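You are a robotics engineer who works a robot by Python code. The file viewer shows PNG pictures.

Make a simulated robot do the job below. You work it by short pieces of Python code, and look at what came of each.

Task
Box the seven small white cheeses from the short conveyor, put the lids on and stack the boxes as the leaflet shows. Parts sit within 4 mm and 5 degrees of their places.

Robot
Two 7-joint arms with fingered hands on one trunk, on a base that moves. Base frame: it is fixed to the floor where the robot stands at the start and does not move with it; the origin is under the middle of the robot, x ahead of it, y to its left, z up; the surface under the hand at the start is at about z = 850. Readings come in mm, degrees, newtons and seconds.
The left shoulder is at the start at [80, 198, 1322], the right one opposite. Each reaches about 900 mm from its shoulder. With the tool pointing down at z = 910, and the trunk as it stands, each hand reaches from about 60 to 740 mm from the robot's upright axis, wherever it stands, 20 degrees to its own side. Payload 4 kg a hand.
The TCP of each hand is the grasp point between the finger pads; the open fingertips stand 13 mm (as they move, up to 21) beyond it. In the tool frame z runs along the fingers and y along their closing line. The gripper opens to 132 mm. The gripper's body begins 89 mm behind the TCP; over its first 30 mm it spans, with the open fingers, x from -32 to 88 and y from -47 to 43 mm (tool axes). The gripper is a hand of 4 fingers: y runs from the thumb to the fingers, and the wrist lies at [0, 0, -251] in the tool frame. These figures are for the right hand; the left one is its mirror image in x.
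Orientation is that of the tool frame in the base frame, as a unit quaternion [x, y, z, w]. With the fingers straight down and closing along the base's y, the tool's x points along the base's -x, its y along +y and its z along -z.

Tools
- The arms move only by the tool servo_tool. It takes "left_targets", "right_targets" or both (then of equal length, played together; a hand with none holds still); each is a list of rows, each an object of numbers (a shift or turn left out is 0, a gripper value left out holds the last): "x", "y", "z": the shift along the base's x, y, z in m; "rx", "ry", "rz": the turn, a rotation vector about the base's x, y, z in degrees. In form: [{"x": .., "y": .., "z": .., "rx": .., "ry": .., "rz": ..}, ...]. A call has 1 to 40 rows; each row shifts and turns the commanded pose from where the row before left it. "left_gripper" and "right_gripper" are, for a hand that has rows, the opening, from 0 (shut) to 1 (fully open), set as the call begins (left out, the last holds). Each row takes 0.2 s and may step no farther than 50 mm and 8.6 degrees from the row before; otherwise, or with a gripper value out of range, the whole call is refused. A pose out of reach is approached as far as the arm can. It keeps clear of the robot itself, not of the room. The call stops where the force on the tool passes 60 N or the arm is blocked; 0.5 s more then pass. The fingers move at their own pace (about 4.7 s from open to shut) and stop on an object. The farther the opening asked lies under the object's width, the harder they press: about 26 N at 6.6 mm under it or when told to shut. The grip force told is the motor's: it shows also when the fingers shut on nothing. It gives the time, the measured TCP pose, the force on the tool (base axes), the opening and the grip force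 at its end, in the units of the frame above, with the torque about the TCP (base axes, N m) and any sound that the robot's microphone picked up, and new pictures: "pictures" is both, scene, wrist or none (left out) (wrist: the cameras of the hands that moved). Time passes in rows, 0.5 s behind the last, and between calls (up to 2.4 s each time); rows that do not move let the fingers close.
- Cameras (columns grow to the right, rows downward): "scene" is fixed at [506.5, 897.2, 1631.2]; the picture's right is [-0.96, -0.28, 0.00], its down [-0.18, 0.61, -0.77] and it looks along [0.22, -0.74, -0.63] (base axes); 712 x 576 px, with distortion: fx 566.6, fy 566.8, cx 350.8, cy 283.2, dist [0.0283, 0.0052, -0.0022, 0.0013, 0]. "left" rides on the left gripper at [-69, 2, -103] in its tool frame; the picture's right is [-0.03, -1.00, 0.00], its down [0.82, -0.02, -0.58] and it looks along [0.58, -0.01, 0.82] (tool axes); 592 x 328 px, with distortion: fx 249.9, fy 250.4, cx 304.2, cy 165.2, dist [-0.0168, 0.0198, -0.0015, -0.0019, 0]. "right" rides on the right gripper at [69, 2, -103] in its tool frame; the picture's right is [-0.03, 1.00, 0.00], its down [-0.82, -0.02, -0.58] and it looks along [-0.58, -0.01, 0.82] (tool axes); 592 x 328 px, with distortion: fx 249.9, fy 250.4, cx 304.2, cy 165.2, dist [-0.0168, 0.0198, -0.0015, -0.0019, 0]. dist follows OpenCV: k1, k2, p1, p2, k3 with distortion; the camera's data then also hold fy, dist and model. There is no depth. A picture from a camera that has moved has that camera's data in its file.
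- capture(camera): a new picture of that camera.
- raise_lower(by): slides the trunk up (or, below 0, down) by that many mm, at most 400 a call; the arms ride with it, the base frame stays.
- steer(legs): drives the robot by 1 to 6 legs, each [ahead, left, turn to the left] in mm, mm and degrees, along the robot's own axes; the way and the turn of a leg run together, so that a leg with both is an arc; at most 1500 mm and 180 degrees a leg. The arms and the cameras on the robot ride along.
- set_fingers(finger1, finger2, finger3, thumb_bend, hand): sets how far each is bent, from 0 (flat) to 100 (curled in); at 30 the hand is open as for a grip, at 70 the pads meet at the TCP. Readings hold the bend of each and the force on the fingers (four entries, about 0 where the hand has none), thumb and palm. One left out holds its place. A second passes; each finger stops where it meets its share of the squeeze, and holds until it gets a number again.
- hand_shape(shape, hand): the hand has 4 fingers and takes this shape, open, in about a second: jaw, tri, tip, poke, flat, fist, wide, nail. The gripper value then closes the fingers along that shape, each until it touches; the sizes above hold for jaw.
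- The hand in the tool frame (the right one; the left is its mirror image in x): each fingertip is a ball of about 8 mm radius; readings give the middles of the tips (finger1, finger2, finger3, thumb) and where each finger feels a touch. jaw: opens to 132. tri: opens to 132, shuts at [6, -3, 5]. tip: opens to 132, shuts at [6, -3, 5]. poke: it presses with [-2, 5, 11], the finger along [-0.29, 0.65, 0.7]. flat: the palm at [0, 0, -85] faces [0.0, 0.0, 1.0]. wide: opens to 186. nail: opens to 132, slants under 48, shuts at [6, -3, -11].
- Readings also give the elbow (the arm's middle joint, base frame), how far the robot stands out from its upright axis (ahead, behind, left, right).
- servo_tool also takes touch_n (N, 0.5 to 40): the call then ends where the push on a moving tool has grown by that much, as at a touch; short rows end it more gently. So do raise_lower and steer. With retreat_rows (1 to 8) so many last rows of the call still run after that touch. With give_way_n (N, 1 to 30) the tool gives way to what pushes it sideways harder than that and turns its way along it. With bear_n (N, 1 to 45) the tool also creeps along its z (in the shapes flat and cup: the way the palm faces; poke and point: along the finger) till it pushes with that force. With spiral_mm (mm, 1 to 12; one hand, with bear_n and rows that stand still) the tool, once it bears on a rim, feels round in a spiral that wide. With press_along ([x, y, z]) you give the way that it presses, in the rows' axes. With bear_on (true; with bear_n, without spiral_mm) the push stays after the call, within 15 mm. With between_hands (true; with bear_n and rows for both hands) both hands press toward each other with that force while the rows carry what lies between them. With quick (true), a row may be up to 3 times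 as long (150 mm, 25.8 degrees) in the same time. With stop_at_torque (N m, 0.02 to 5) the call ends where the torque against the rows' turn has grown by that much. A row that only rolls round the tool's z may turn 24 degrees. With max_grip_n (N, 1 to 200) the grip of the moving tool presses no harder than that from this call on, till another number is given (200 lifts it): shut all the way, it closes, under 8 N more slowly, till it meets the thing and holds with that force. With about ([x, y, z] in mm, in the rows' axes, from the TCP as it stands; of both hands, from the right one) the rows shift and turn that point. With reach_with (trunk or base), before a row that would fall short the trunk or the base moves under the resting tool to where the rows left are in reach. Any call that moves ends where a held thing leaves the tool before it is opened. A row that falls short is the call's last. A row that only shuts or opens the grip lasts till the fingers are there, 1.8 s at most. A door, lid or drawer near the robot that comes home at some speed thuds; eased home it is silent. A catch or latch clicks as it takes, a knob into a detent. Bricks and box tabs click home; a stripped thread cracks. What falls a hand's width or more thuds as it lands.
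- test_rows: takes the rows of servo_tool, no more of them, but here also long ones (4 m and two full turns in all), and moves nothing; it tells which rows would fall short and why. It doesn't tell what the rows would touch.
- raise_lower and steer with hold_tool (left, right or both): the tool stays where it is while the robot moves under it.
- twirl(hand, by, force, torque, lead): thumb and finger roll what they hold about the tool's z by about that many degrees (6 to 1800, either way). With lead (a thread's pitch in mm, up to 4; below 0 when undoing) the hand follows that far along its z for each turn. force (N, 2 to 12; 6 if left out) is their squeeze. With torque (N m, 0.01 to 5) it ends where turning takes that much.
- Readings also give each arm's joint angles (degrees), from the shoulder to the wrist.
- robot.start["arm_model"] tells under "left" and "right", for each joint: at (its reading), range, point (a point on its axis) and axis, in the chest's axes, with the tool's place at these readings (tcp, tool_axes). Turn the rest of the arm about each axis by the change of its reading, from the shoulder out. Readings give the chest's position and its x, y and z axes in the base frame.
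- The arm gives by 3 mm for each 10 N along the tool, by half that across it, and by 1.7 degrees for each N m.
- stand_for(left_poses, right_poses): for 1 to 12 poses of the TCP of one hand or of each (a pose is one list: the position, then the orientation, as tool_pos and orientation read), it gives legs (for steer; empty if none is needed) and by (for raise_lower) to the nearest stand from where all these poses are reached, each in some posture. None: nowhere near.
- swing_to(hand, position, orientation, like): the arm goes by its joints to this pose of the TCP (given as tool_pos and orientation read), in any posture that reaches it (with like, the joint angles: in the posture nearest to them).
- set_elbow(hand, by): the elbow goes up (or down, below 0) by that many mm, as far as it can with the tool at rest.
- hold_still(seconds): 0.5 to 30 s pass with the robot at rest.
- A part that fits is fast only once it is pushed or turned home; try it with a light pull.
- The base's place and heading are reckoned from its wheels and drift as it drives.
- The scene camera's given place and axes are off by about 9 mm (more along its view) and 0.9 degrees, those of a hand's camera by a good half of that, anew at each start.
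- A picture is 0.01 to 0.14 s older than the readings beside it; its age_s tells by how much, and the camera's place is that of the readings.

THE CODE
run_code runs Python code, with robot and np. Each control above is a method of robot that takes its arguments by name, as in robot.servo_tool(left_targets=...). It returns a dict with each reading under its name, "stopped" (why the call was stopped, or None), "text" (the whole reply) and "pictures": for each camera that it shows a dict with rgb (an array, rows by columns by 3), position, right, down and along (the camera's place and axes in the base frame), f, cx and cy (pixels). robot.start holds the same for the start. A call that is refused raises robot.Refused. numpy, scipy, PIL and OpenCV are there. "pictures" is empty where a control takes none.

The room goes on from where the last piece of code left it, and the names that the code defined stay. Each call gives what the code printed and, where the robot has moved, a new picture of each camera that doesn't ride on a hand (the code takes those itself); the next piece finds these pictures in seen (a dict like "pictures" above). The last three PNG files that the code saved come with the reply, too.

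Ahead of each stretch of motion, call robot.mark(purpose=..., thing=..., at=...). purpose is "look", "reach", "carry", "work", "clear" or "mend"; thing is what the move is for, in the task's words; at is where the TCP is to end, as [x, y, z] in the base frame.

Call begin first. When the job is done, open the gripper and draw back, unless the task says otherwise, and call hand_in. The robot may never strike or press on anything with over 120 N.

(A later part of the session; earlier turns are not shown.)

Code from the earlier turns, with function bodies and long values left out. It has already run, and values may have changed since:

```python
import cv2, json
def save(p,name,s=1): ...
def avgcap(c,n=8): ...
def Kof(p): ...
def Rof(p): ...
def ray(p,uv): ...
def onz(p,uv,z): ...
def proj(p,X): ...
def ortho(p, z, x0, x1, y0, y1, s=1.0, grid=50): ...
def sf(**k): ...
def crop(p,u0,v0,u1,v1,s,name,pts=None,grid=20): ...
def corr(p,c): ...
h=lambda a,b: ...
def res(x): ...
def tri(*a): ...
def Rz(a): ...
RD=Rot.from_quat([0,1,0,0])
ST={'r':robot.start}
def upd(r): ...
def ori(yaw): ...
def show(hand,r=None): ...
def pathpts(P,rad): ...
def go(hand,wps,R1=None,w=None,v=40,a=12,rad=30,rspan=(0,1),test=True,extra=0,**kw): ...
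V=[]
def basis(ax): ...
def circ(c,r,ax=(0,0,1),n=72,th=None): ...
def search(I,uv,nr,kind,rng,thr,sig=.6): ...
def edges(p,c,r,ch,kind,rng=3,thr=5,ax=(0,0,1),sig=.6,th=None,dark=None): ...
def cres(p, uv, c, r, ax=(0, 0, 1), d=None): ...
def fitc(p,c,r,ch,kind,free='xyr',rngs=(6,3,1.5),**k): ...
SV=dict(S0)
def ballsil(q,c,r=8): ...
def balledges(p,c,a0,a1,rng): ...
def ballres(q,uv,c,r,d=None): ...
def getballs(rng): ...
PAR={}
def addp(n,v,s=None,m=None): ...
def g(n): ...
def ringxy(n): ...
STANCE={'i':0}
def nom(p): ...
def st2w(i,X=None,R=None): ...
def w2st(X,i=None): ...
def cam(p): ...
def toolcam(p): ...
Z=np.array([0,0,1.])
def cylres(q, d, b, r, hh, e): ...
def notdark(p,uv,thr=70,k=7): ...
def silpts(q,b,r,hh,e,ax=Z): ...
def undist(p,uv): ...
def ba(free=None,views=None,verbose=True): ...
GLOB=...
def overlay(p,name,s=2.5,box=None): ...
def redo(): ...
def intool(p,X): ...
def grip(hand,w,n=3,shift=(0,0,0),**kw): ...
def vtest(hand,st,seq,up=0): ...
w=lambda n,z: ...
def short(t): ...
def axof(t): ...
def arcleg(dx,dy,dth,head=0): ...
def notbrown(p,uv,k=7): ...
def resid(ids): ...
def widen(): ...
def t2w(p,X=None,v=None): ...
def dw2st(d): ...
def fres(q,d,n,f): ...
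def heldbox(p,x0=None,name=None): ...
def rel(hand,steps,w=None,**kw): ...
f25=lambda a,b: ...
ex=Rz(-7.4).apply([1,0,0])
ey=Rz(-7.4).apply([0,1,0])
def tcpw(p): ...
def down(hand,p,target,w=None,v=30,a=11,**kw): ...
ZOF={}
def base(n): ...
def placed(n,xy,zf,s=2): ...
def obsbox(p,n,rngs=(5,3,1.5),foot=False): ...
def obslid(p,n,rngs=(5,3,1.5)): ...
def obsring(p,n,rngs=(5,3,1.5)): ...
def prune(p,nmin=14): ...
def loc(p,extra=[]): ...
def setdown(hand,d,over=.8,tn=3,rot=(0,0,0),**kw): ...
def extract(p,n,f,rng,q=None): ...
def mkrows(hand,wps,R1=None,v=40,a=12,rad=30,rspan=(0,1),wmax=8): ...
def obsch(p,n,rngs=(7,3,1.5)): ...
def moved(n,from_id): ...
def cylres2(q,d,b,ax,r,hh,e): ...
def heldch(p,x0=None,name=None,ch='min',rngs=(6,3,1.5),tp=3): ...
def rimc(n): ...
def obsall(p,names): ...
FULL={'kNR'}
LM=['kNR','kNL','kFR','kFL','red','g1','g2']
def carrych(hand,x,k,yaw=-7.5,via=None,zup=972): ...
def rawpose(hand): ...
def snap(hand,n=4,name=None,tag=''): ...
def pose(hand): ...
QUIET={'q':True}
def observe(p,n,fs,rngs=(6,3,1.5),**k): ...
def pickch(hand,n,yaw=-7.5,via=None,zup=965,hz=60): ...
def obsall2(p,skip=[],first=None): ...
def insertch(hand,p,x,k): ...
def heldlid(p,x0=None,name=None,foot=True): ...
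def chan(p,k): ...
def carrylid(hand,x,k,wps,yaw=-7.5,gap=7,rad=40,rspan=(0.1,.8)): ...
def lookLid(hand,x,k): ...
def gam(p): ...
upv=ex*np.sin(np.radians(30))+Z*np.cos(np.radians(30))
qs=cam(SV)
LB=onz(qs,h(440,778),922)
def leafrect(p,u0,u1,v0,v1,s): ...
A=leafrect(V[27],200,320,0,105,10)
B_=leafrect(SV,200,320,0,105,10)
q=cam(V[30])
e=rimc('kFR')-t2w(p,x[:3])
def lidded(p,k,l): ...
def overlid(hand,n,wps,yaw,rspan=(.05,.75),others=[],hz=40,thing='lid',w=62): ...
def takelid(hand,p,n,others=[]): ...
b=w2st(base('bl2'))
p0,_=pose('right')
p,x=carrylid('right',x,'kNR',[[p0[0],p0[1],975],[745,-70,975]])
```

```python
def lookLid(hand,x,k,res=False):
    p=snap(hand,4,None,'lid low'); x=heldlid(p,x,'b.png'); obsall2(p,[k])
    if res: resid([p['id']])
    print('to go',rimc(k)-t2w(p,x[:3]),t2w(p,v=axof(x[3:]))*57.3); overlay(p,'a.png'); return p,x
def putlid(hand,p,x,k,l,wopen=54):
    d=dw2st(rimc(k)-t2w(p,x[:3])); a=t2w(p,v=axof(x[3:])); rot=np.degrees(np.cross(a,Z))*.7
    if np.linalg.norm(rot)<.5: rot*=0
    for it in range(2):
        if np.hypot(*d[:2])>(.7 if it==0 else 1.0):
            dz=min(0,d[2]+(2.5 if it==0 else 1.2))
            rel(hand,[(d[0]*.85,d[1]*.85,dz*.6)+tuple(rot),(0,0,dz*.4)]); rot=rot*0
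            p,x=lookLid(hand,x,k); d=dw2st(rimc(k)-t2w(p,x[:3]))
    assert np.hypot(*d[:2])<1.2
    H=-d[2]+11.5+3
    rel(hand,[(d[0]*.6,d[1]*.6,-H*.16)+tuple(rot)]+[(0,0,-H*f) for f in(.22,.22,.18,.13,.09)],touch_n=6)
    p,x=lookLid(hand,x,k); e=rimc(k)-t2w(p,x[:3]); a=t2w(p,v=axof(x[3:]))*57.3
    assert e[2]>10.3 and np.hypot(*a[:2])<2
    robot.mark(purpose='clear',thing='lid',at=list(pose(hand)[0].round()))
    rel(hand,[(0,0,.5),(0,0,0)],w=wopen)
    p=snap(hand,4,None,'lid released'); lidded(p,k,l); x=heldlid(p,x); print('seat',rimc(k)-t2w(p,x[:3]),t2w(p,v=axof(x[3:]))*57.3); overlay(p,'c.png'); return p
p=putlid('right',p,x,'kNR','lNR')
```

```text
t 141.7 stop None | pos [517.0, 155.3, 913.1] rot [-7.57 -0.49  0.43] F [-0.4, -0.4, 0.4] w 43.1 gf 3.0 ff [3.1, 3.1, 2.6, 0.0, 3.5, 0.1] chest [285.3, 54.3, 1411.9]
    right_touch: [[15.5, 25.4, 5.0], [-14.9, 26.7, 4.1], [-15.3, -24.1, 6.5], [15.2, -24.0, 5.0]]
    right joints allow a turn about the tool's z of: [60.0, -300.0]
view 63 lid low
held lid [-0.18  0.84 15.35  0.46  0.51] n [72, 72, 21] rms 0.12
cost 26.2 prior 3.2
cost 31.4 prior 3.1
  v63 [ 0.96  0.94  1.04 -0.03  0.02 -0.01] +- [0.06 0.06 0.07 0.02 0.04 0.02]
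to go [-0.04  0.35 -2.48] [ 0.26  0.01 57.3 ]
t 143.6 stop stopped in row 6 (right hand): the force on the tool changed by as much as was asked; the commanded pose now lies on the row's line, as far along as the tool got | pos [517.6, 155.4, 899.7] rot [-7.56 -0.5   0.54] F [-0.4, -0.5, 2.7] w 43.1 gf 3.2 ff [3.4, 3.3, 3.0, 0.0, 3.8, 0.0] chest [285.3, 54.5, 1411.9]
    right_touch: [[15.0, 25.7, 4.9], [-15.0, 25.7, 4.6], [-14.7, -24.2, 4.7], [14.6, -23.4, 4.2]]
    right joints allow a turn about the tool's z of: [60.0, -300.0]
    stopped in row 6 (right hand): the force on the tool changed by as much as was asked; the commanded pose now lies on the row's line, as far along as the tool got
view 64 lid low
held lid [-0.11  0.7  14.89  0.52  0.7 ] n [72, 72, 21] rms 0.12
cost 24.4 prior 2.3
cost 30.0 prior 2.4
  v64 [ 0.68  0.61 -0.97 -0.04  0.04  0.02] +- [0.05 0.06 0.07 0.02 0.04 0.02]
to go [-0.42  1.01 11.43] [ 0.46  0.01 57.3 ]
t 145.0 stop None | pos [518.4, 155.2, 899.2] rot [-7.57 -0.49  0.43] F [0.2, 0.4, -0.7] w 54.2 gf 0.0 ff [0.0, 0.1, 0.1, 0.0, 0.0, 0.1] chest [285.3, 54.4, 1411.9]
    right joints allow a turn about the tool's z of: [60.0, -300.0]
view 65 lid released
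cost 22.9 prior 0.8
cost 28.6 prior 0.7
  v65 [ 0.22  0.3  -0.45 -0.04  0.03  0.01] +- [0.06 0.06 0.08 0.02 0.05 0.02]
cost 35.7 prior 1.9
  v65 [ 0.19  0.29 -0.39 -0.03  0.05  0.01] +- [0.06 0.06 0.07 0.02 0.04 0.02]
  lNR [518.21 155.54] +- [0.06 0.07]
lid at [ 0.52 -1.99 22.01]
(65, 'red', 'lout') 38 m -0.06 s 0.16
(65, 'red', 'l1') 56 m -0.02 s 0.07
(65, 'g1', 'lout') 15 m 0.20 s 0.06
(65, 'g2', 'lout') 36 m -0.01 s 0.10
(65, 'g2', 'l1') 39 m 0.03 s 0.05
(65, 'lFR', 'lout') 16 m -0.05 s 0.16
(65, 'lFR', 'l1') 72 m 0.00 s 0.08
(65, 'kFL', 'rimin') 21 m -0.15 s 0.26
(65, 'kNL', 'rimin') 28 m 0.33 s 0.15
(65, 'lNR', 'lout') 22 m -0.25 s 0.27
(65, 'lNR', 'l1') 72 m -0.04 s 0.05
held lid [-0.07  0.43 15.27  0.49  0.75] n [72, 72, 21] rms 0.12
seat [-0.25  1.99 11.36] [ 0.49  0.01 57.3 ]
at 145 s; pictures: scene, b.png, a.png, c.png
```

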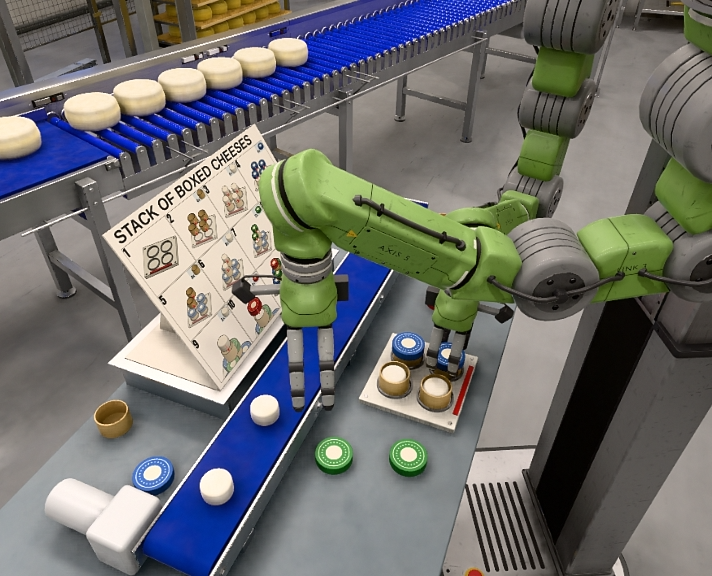

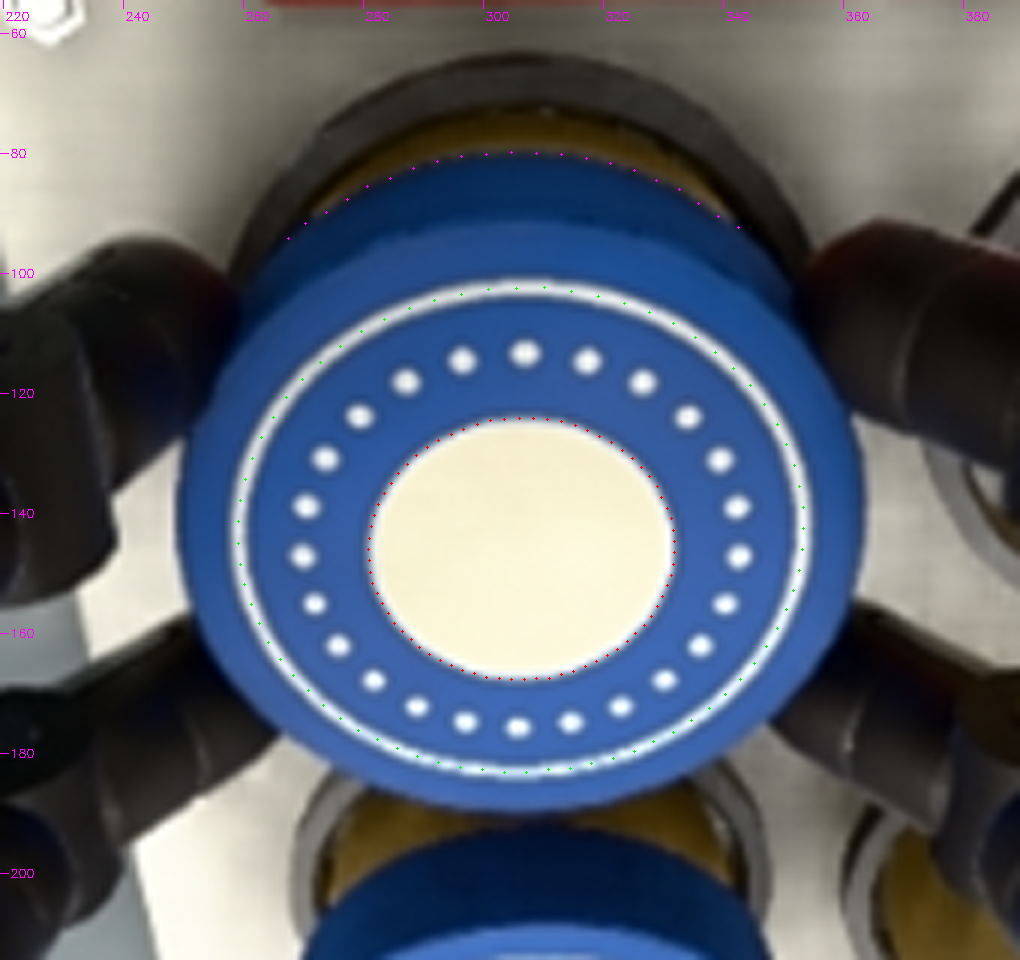

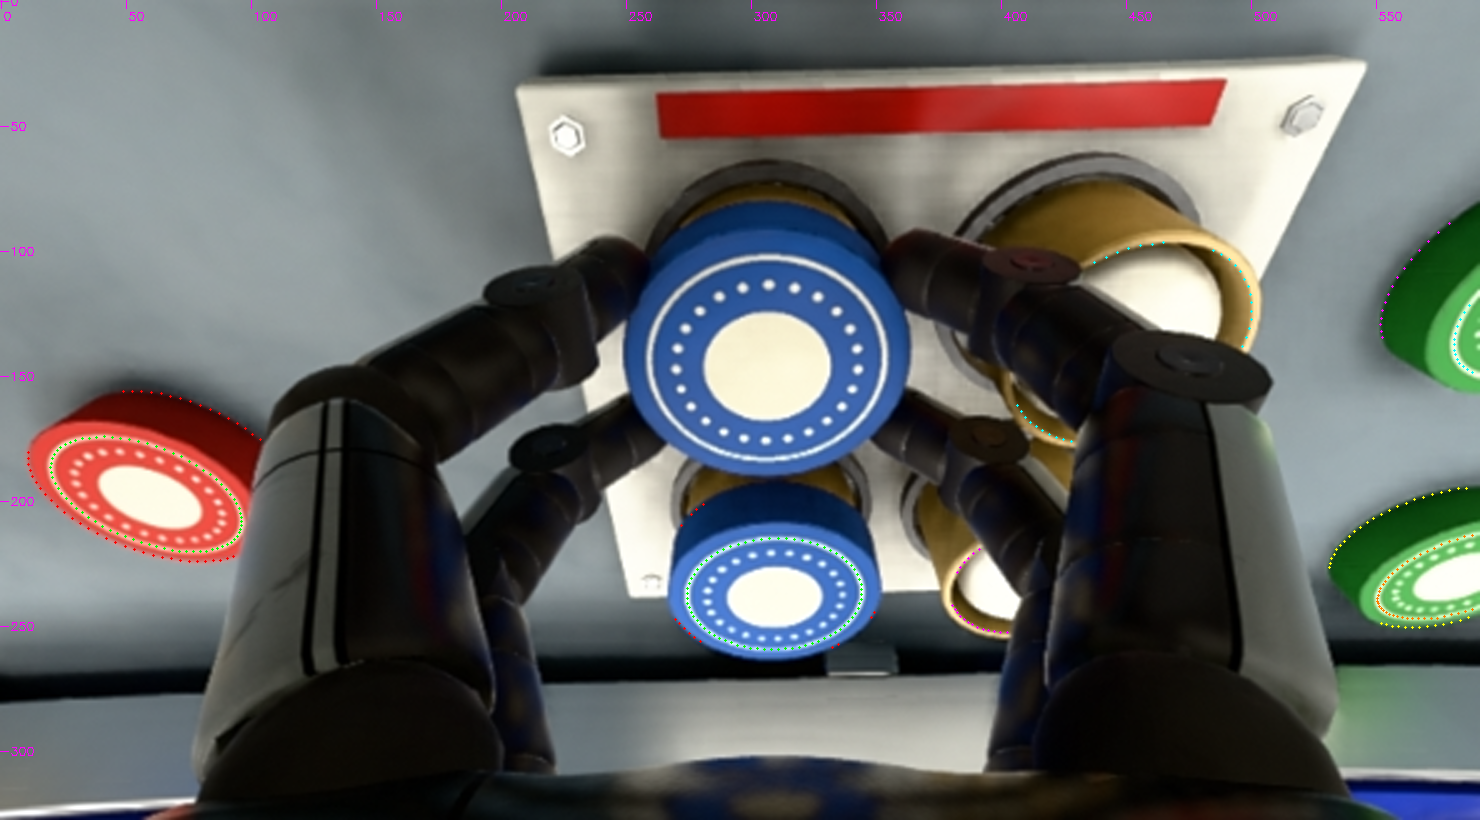

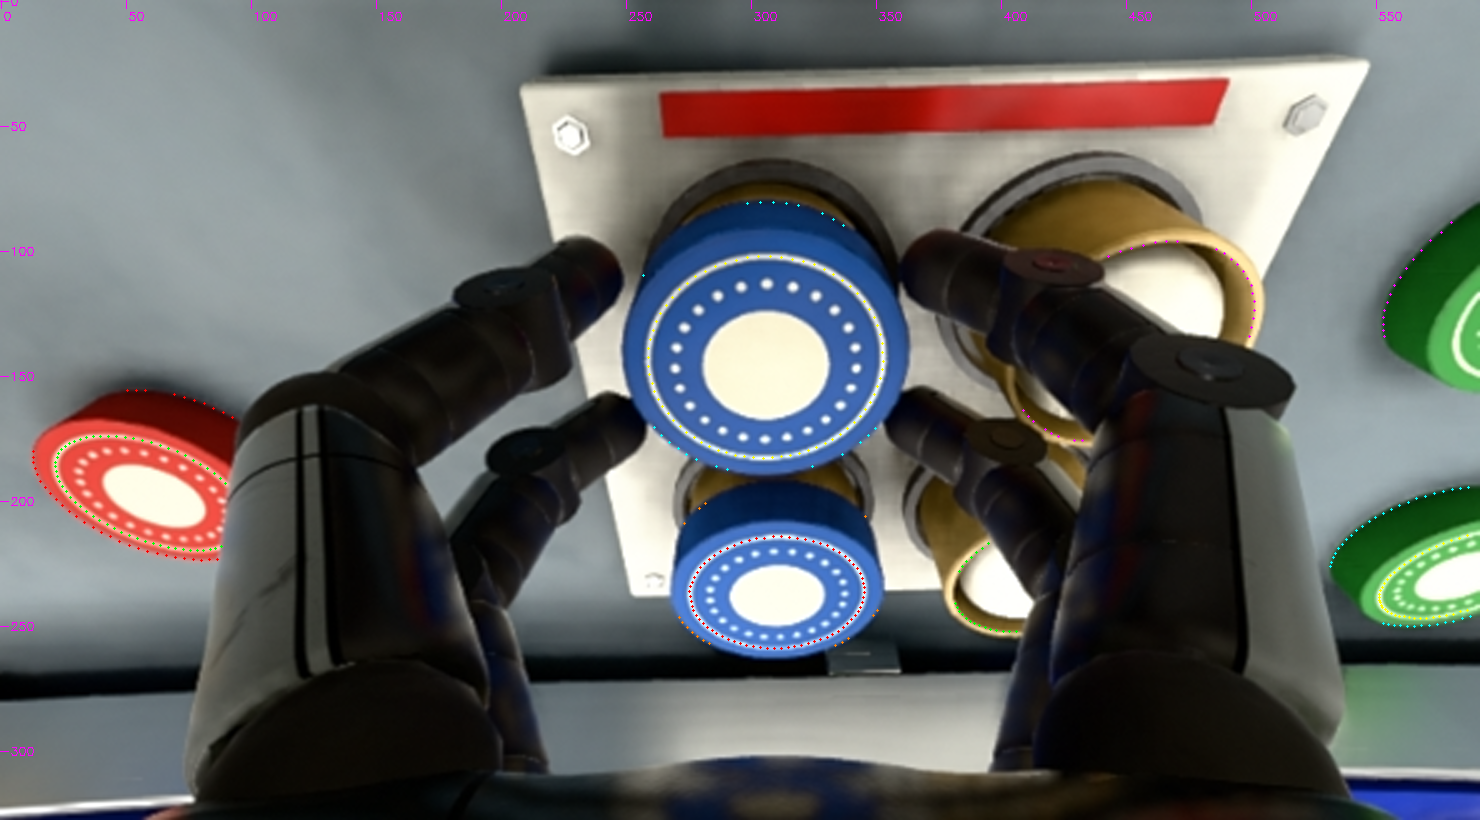

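```python
print(ST['r']['robot x, y, heading'],ST['r']['left_joint angles'],ST['r']['right_joint angles'],ST['r']['trunk travel left (down, up)'])
def vtest(hand,st,seq,up=0):
    p,R=rawpose(hand); y=(R*RD.inv()).as_euler('zyx',degrees=True)[0]; rows=[]; c=ST['r']['robot x, y, heading']
    for P,yaw in seq:
        Q=Rz(c[2]-st[2]).apply(np.array(P,float)-[st[0],st[1],up])+[c[0],c[1],0]; yy=yaw-st[2]+c[2]
        d=(Q-p)/1000; rows.append(dict(x=d[0],y=d[1],z=d[2],rz=yy-y)); p=Q; y=yy
    return rows
def two(st,hand,seq,park,up=0):
    o='left' if hand=='right' else 'right'
    a=vtest(hand,st,seq,up); b=vtest(o,st,[park],up)
    if hand=='right': a=[dict(x=0.)]+a
    else: a=[dict(x=0.)]+a
    b=b+[dict(x=0.)]*(len(a)-1)
    t=robot.test_rows(**{hand+'_targets':a,o+'_targets':b})['text']
    return ' | '.join(l[:6]+short(l) for l in t.split('\n') if 'fingertips' not in l)
w=lambda n,z:list(base(n)[:2])+[z]
for st in[(320,305,-25),(335,285,-20),(310,320,-30)]:
  print(st)
  for a,b,y1,y2,zb in [('blL','rFL',82.5,82.5,900),('B7','mF',82.5,82.5,925),('c7','mN',82.5,82.5,945),('g2','mF',172.5,172.5,935),('g1','mN',172.5,172.5,935),('g1','mN',82.5,82.5,935)]:
    zz=935 if a[0]=='c' else 865
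    print('  L',a,b,two(st,'left',[([760,430,1000],y1),(w(a,985),y1),(w(a,zz),y1),(w(a,985),y1),([700,380,990] if a[0]!='g' else w(a,990),y2),(w(b,990),y2),(w(b,zb),y2)],(w('B2',960),-7.5)))
  for a,b,zb in [('bl1','rNL',900),('B2','mN',925),('B3','top',962),('c1','top',985),('red','top',972)]:
    zz=935 if a[0]=='c' else 865
    print('  R',a,b,two(st,'right',[(w(a,960),-7.5),(w(a,zz),-7.5),(w(a,985),-7.5),(w(b,zb+45),-7.5),(w(b,zb),-7.5)],([790,500,1000],82.5)))
```

```text
[282.2, 56.2, 19.0] [-1.7, -14.2, 82.2, 49.6, 107.5, 162.1, -160.8] [-51.4, -16.6, 12.8, 113.7, 125.1, 140.8, 113.2] [-822.0, 18.0]
(320, 305, -25)
  L blL rFL left h row 6, 7, 8 (row 6: the arm would meet the robot's body; short by 38.0
  L B7 mF left h row 6, 7, 8 (row 6: the arm would meet the robot's body; short by 35.0
  L c7 mN left h row 6, 7, 8 (row 6: the arm would meet the robot's body; short by 51.0
  L g2 mF left h row 3, 5, 6 (row 3: the arm would meet the robot's body; short by 81.0
  L g1 mN left h row 3, 4 (row 3: the arm would meet the robot's body; short by 198.0
  L g1 mN left h row 3, 4 (row 3: the arm would meet the robot's body; short by 199.0
  R bl1 rNL every ok
  R B2 mN every ok
  R B3 top every ok
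  R c1 top every ok
  R red top every ok
(335, 285, -20)
  L blL rFL left h row 6, 7, 8 (row 6: the arm would meet the robot's body; short by 48.0
  L B7 mF left h row 6 (row 6: the arm would meet the robot's body; short by 47.0
  L c7 mN left h row 6, 7, 8 (row 6: the arm would meet the robot's body; short by 48.0
  L g2 mF left h row 3 (row 3: the arm would meet the robot's body; short by 89.0
  L g1 mN left h row 3, 4 (row 3: the arm would meet the robot's body; short by 207.0
  L g1 mN left h row 3, 4 (row 3: the arm would meet the robot's body; short by 212.0
  R bl1 rNL every ok
  R B2 mN right  row 5, 6 (row 5: the arm would meet the robot's body; short by 249.0
  R B3 top right  row 5, 6 (row 5: the arm would meet the robot's body; short by 255.0
  R c1 top every ok
  R red top right  row 4 (row 4: the arm would meet the robot's body; short by 16.0
(310, 320, -30)
  L blL rFL left h row 6, 7, 8 (row 6: the arm would meet the robot's body; short by 26.0
  L B7 mF left h row 6, 7, 8 (row 6: the arm would meet the robot's body; short by 21.0
  L c7 mN left h row 6, 7, 8 (row 6: the arm would meet the robot's body; short by 36.0
  L g2 mF left h row 3, 5, 6 (row 3: the arm would meet the robot's body; short by 80.0
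  L g1 mN left h row 3, 4, 5, 6, 7, 8 (row 3: the arm would meet the robot's body; short by 200.0
  L g1 mN left h row 3, 4, 5, 6, 7 (row 3: the arm would meet the robot's body; short by 209.0
  R bl1 rNL every ok
  R B2 mN every ok
  R B3 top every ok
  R c1 top every ok
  R red top every ok
at 145 s; pictures: scene
```

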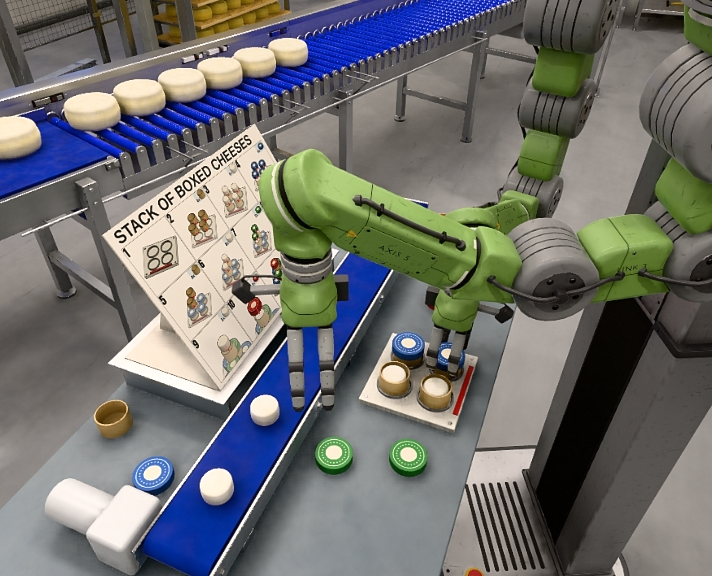

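```python
def trial(st,up=0):
  print(st,up)
  for a,b,y1,y2,zb in [('blL','rFL',82.5,82.5,900),('B7','mF',82.5,82.5,925),('c7','mN',82.5,82.5,947),('c6','mF',82.5,82.5,947),('g2','mF',172.5,172.5,935),('g1','mN',172.5,172.5,935)]:
    zz=935 if a[0]=='c' else (865 if a[0]!='B' else 875)
    pre=[([800,480,1000],82.5),(w('blL',865),82.5),([800,430,965],y1)]
    if a[0]=='g': seq=pre+[(w('mF',960),y1),(w(a,925),y1),(w(a,zz),y1),(w(a,925),y1),(w(b,975),y2),(w(b,zb),y2)]
    else: seq=pre+[(w(a,975),y1),(w(a,zz),y1),(w(a,978),y1),([770,390,980],y2),(w(b,985),y2),(w(b,zb),y2)]
    print('  L',a,b,two(st,'left',seq,(w('B2',960),-7.5),up))
  for a,b,zb in [('bl1','rNL',900),('B2','mN',925),('B3','top',962),('c1','top',985),('red','top',972)]:
    zz=935 if a[0]=='c' else (865 if a[0]!='B' else 875)
    print('  R',a,b,two(st,'right',[(w(a,960),-7.5),(w(a,zz),-7.5),(w(a,965),-7.5),(w(b,zb+35),-7.5),(w(b,zb),-7.5)],([830,500,1000],82.5),up))
trial((312,389,-30)); trial((335,365,-25)); trial((345,370,-28),15)
```

```text
(312, 389, -30) 0
  L blL rFL every ok
  L B7 mF every ok
  L c7 mN every ok
  L c6 mF every ok
  L g2 mF every ok
  L g1 mN every ok
  R bl1 rNL every ok
  R B2 mN every ok
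  R B3 top every ok
  R c1 top every ok
  R red top every ok
(335, 365, -25) 0
  L blL rFL every ok
  L B7 mF every ok
  L c7 mN every ok
  L c6 mF every ok
  L g2 mF every ok
  L g1 mN every ok
  R bl1 rNL every ok
  R B2 mN every ok
  R B3 top every ok
  R c1 top every ok
  R red top every ok
(345, 370, -28) 15
  L blL rFL every ok
  L B7 mF every ok
  L c7 mN every ok
  L c6 mF every ok
  L g2 mF every ok
  L g1 mN every ok
  R bl1 rNL every ok
  R B2 mN every ok
  R B3 top every ok
  R c1 top every ok
  R red top every ok
at 145 s; pictures: scene
```

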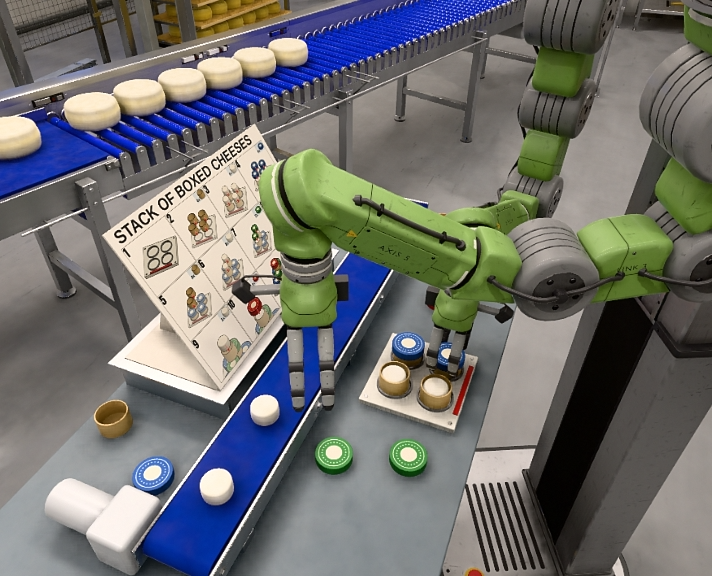

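```python
c=np.array(ST['r']['robot x, y, heading']); st=np.array([328,370,-27.])
leg=arcleg(st[0]-c[0],st[1]-c[1],st[2]-c[2],c[2]); print(leg)
P=c.copy(); N=200; legs=[np.array([413,-290.]),np.array([543,696.])]
Lr=Rz(-st[2]).apply(np.r_[w2st(base('blL'))[:2]-st[:2],0]); Rr=Rz(-c[2]).apply(np.r_[pose('right')[0][:2]-c[:2],0])
for i in range(N+1):
    if i%25==0:
        cl=[]
        for l in legs:
            m=[]
            for t in np.arange(0,300,20):
                v=np.abs(Rz(-P[2]).apply(np.r_[l+t*ex[:2]-P[:2],0])[:2])-275; m.append(np.linalg.norm(np.maximum(v,0))-25)
            cl.append(round(min(m)))
        print(P,cl,'L',(Rz(P[2]).apply(Lr)[:2]+P[:2]).round(),'R',(Rz(P[2]).apply(Rr)[:2]+P[:2]).round())
    P[:2]+=Rz(P[2]+leg[2]/N/2).apply([leg[0]/N,leg[1]/N,0])[:2]; P[2]+=leg[2]/N
crop(SV,30,450,190,576,8,'a.png'); crop(V[8],500,230,592,328,8,'b.png')
```

```text
[24.450244192405947, 324.88590623919623, -46.0]
[282.2  56.2  19. ] [70, 279] L [609. 568.] R [519. 155.]
[273.86  96.05  13.25] [108, 252] L [650. 573.] R [519. 171.]
[269.56 136.53   7.5 ] [142, 229] L [691. 573.] R [521. 187.]
[269.33 177.23   1.75] [171, 209] L [733. 570.] R [525. 202.]
[273.18 217.76  -4.  ] [197, 193] L [774. 562.] R [530. 217.]
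[281.07 257.7   -9.75] [215, 176] L [813. 550.] R [536. 231.]
[292.92 296.64 -15.5 ] [230, 152] L [852. 534.] R [544. 244.]
[308.62 334.2  -21.25] [248, 122] L [889. 514.] R [553. 257.]
[328. 370. -27.] [267, 88] L [923. 491.] R [564. 269.]
at 145 s; pictures: a.png, b.png
```

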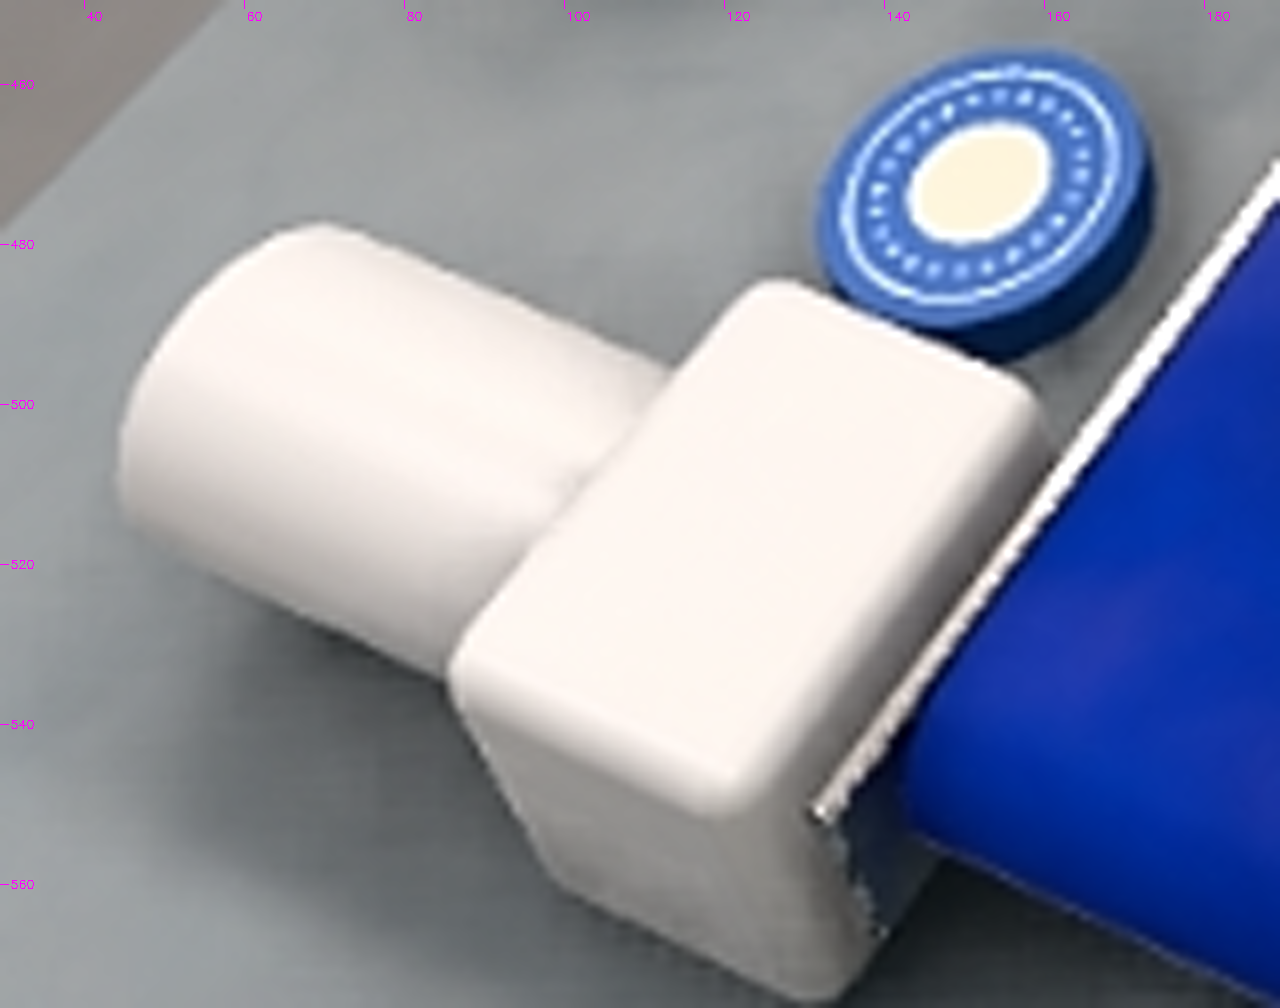

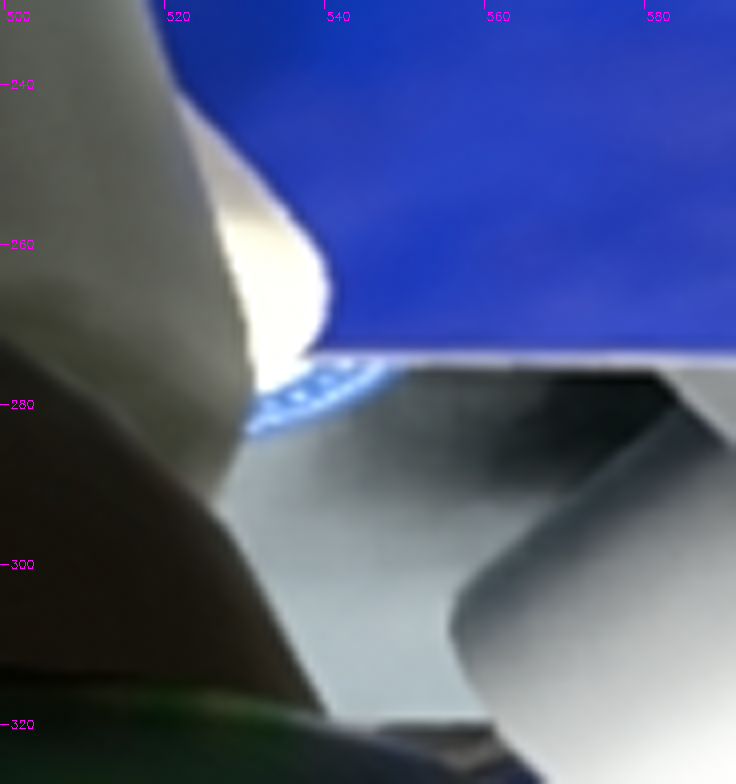

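```python
qs=cam(SV); Bt=onz(qs,(99,560),852); d=ray(qs,(85,532))[0]; t=((Bt-qs['position'])[:2]@d[:2])/(d[:2]@d[:2]); top=qs['position']+t*d; print('gearbox top corner',top)
assert top[2]<965
def go2(rowsL,rowsR,wL=None,wR=None,**kw):
    n=max(len(rowsL),len(rowsR)); rowsL=rowsL+[dict(x=0.)]*(n-len(rowsL)); rowsR=rowsR+[dict(x=0.)]*(n-len(rowsR))
    t=robot.test_rows(left_targets=rowsL,right_targets=rowsR)['text']
    if 'would fall short' in t: print(t); raise Exception('would fall short')
    k=dict(left_targets=rowsL,right_targets=rowsR)
    if wL is not None: k['left_gripper']=wL/132
    if wR is not None: k['right_gripper']=wR/132
    r=upd(robot.servo_tool(**k,**kw)); show('left',r); show('right',r); return r
TL=Rz(c[2]).apply(Lr+[-8,0,0])+[c[0],c[1],995]
robot.mark(purpose='reach',thing='blue lid',at=list((w2st(base('blL'))+Z*15).round()))
go2(mkrows('left',[TL],ori(82.5+46)),mkrows('right',[pose('right')[0]+Z*56],None,25,9),wL=62)
r=upd(robot.steer(legs=[leg])); show('left',r); show('right',r); print(r['robot x, y, heading'])
STANCE['i']=2; addp('st2',PAR['st1'],[20,20,2])
pr=snap('right',4,'a.png','after drive'); pl=snap('left',4,'b.png','after drive')
```

```text
gearbox top corner [924.53 622.3  924.41]
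t 148.8 stop None | pos [602.7, 565.9, 996.3] rot [128.56   0.26  -0.  ] F [-0.1, -0.1, 0.3] w 62.0 gf 0.1 ff [0.0, 0.1, 0.0, 0.0, 0.0, 0.0] chest [284.0, 55.5, 1415.2]
    left joints allow a turn about the tool's z of: [120.0, -250.0]
    right joints allow a turn about the tool's z of: [70.0, -300.0]
t 148.8 stop None | pos [519.6, 156.9, 955.5] rot [-7.57 -0.49  0.43] F [0.1, 0.2, -0.2] w 54.2 gf 0.2 ff [0.1, 0.0, 0.0, 0.0, 0.0, 0.0] chest [284.0, 55.5, 1415.2]
    left joints allow a turn about the tool's z of: [120.0, -250.0]
    right joints allow a turn about the tool's z of: [70.0, -300.0]
t 151.9 stop None | pos [920.4, 492.8, 995.8] rot [82.46  0.08  0.09] F [0.9, -0.3, -0.2] w 62.0 gf 0.0 ff [0.1, 0.1, 0.0, 0.0, 0.0, 0.1] chest [333.0, 367.3, 1415.9]
t 151.9 stop None | pos [570.4, 267.6, 955.3] rot [-53.49  -0.31  -0.15] F [-0.3, 0.3, 0.1] w 54.2 gf 0.2 ff [0.0, 0.0, 0.0, 0.0, 0.0, 0.1] chest [333.0, 367.3, 1415.9]
[331.2, 363.9, -27.1]
view 66 after drive
view 67 after drive
at 152 s; pictures: scene, a.png, b.png
```

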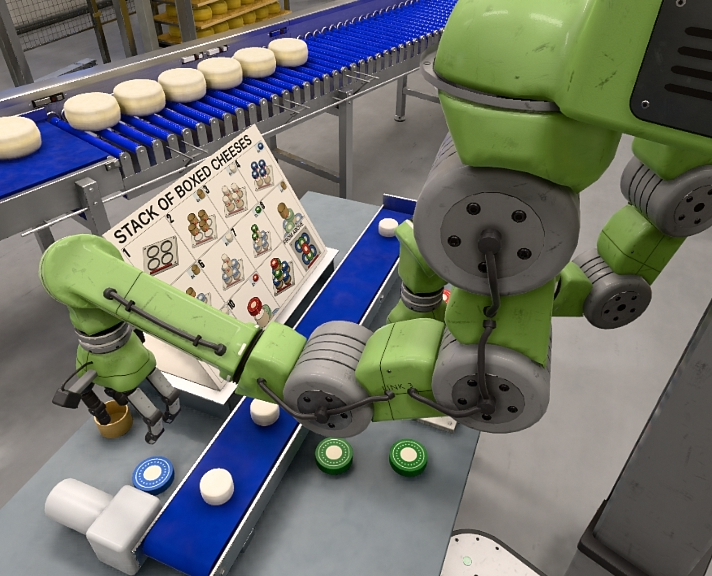

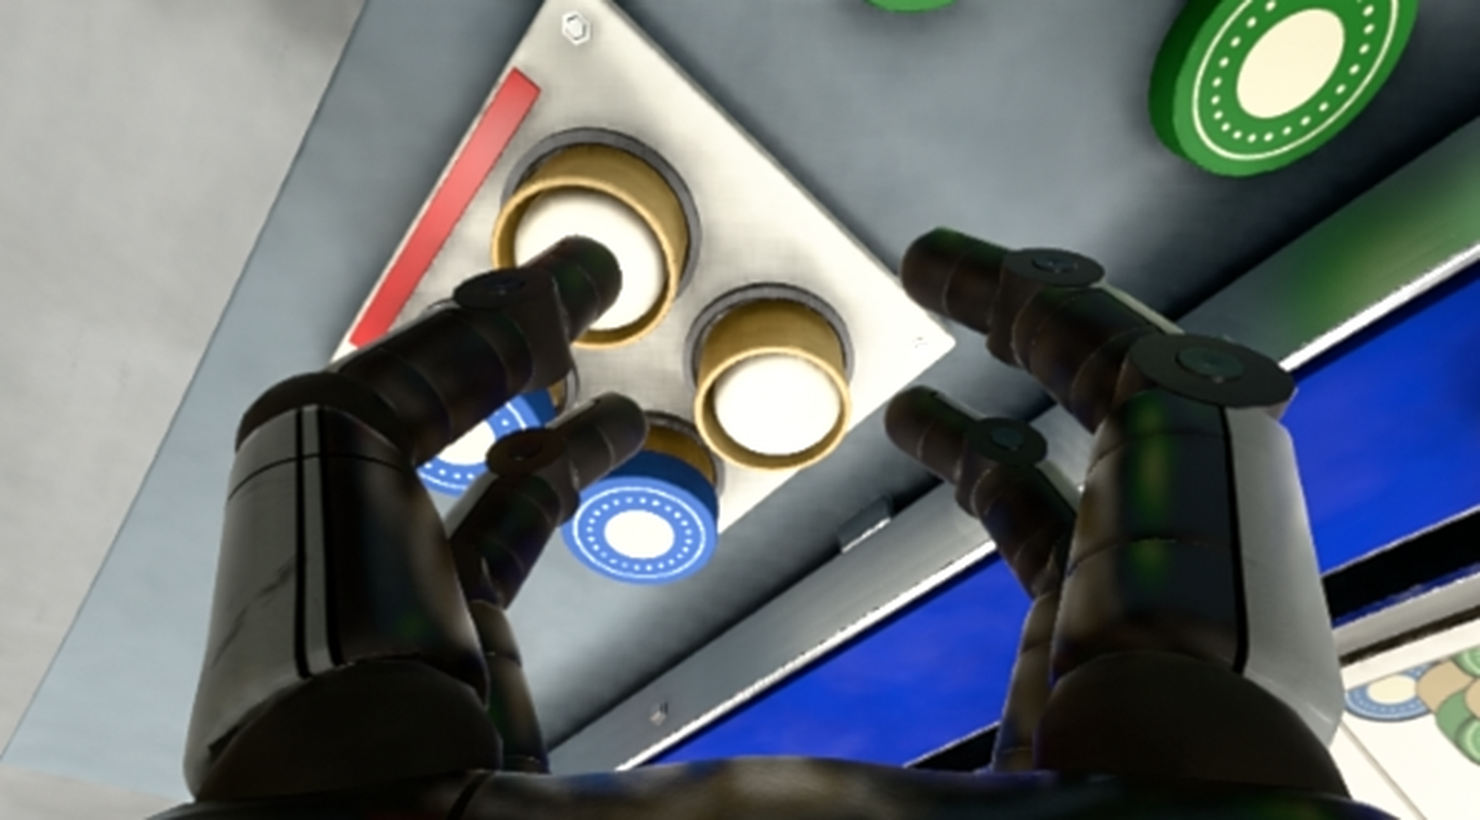

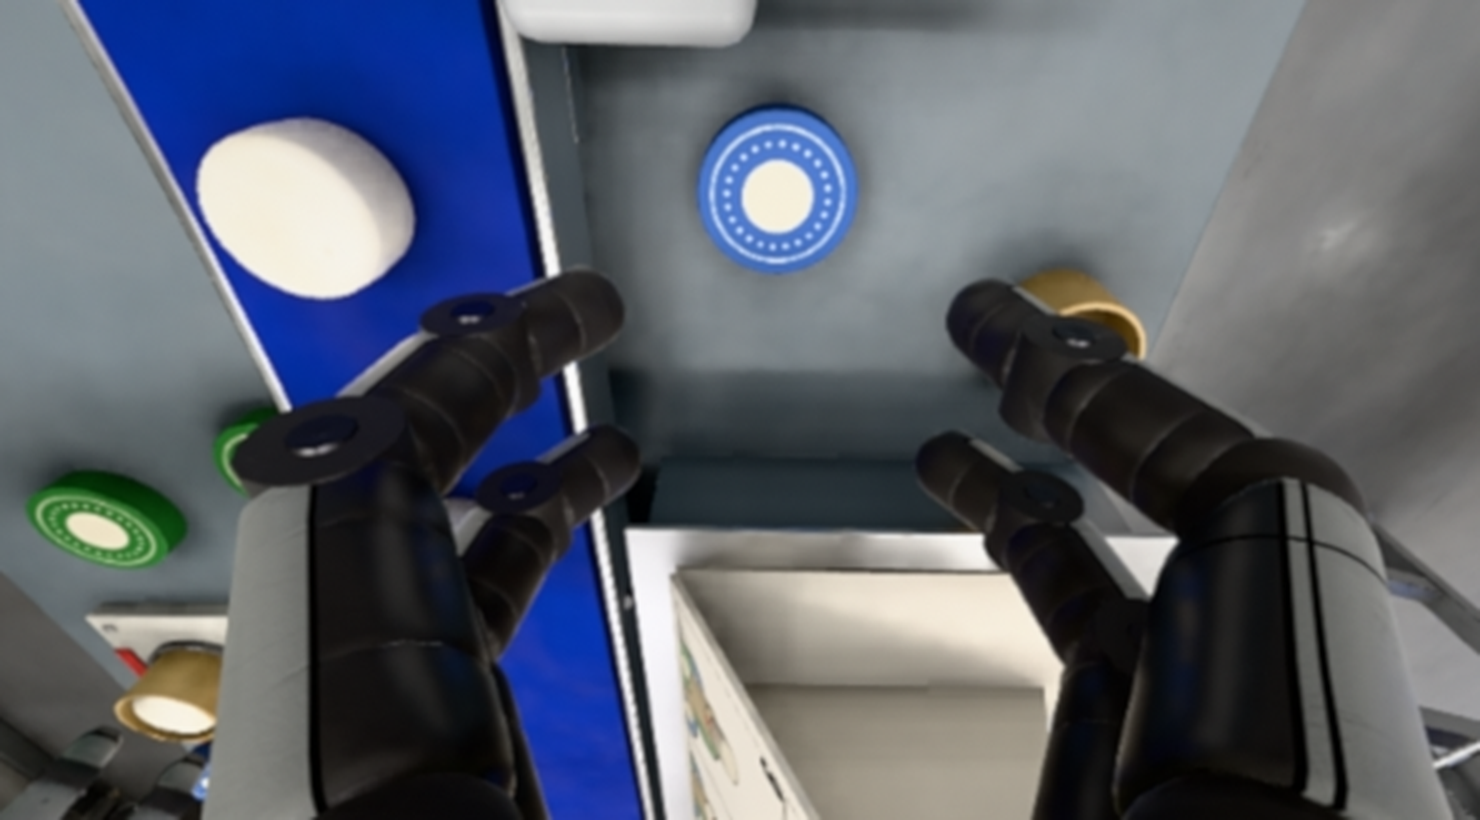

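```python
QUIET['q']=False
for n,uv in[('lFR',(640,533)),('g2',(1290,65))]: print(n,onz(cam(pr),f25(*uv),base(n)[2]+15)-base(n))
for n,uv in[('blL',(777,197)),('g1',(98,530))]: print(n,onz(cam(pl),f25(*uv),base(n)[2]+15)-base(n))
PAR['st2'][:2]-=(onz(cam(pr),f25(640,533),base('lFR')[2]+15)-base('lFR'))[:2]
obslid(pr,'lFR'); obslid(pr,'g2',(8,3,1.5)); prune(pr); ba(free=['st2','v%d'%pr['id']],views=[pr['id']]); obsall2(pr); resid([pr['id']])
obslid(pl,'blL',(8,3,1.5)); obslid(pl,'g1'); obsch(pl,'c7',(9,3,1.5)); prune(pl)
ba(verbose=['right','left','st1','st2','ov','blL','B7','c7','v66','v67']); resid([pl['id']]); overlay(pl,'b.png')
q=cam(pl); print(base('blL')-tcpw(pl))
print('gearbox',[(onz(q,f25(*u),921)-base('blL'))@np.c_[ex,ey] for u in[(530,40),(740,46)]],'rail',(onz(q,f25(545,200),907)-base('blL'))@ex,'stand edge vs B7',[(onz(q,f25(*u),919)-base('B7'))@np.c_[ex,ey] for u in[(626,529),(1175,537),(672,572)]])
QUIET['q']=True
```

```text
lFR [ 1.91  4.7  15.  ]
g2 [ 0.77  4.47 15.  ]
blL [-0.74  6.1  15.  ]
g1 [ 1.11  3.87 15.  ]
  obs 66 lFR shift [ 0.35 -1.18]  lout n40 m-0.12 s0.18 l1 n69 m0.02 s0.11
  obs 66 g2 shift [-1.28 -0.95]  lout n13 m0.04 s0.06 l1 n50 m-0.12 s0.20
cost 19.8 prior 0.1
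  st2 [-3.2  -3.58 -0.06] +- [0.52 0.53 0.07]
  v66 [-0.   -0.   -0.01  0.    0.01 -0.  ] +- [0.5  0.5  0.1  0.05 0.06 0.06]
  no 66 red lout 0
  no 66 g1 lout 2
  obs 66 g2 shift [ 0.13 -0.41]  lout n13 m0.02 s0.07 l1 n50 m-0.14 s0.22
  obs 66 lFR shift [ 0.08 -0.08]  lout n40 m-0.12 s0.19 l1 n69 m0.02 s0.11
  no 66 lNR lout 8
cost 19.9 prior 0.1
  obs 66 kFL shift [-0.15  0.04]  rimin n68 m-0.08 s0.19
  obs 66 kNL shift [-0.09 -0.11]  rimin n56 m0.00 s0.19
cost 28.3 prior 0.3
  v66 [ 0.1   0.07 -0.02 -0.02  0.03 -0.02] +- [0.1  0.09 0.1  0.04 0.07 0.03]
(66, 'lFR', 'lout') 40 m -0.07 s 0.23
(66, 'lFR', 'l1') 69 m 0.03 s 0.09
(66, 'g2', 'l1') 50 m 0.02 s 0.04
(66, 'kFL', 'rimin') 68 m -0.07 s 0.25
(66, 'kNL', 'rimin') 56 m -0.04 s 0.22
  obs 67 blL shift [-0.52  0.17]  lout n55 m0.03 s0.16 l1 n72 m-0.11 s0.09
  obs 67 g1 shift [-0.    0.06]  lout n41 m-0.09 s0.19 l1 n70 m0.02 s0.09
  obs 67 c7 shift [ 0.79 -0.18]  sil n72 m-0.09 s0.13
cost 1078.0 prior 130.0
  right [-1.27  4.93 -4.19 -0.57  0.28  0.03] +- [0.15 0.25 0.49 0.02 0.03 0.03]
  left [-3.97 -2.08 -1.65  0.29  0.04  0.09] +- [0.35 0.44 0.57 0.12 0.08 0.08]
  B7 [1033.64  421.25] +- [0.76 0.71]
  blL [919.82 493.12] +- [0.74 0.63]
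  c7 [791.6  519.68] +- [0.73 0.57]
  st1 [-1.11 -0.06  0.33] +- [0.42 0.38 0.05]
  ov [11.7] +- [0.09]
  st2 [-3.13 -3.35 -0.08] +- [0.79 0.8  0.07]
  v66 [-0.05  0.02 -0.1  -0.02  0.02 -0.  ] +- [0.62 0.66 0.18 0.04 0.07 0.06]
  v67 [ 0.01 -0.01  0.48  0.   -0.02  0.  ] +- [0.46 0.46 0.38 0.06 0.06 0.05]
(67, 'blL', 'lout') 55 m 0.13 s 0.18
(67, 'blL', 'l1') 72 m -0.02 s 0.06
(67, 'g1', 'lout') 41 m -0.13 s 0.19
(67, 'g1', 'l1') 70 m 0.02 s 0.07
(67, 'c7', 'sil') 72 m 0.04 s 0.15
[   1.59    4.84 -146.15]
gearbox [array([-63.73,  52.16]), array([-12.02,  52.25])] rail -71.6107446906887 stand edge vs B7 [array([-179.78,  -61.31]), array([ 44.95, -60.23]), array([-162.65,  -86.63])]
at 152 s; pictures: b.png
```

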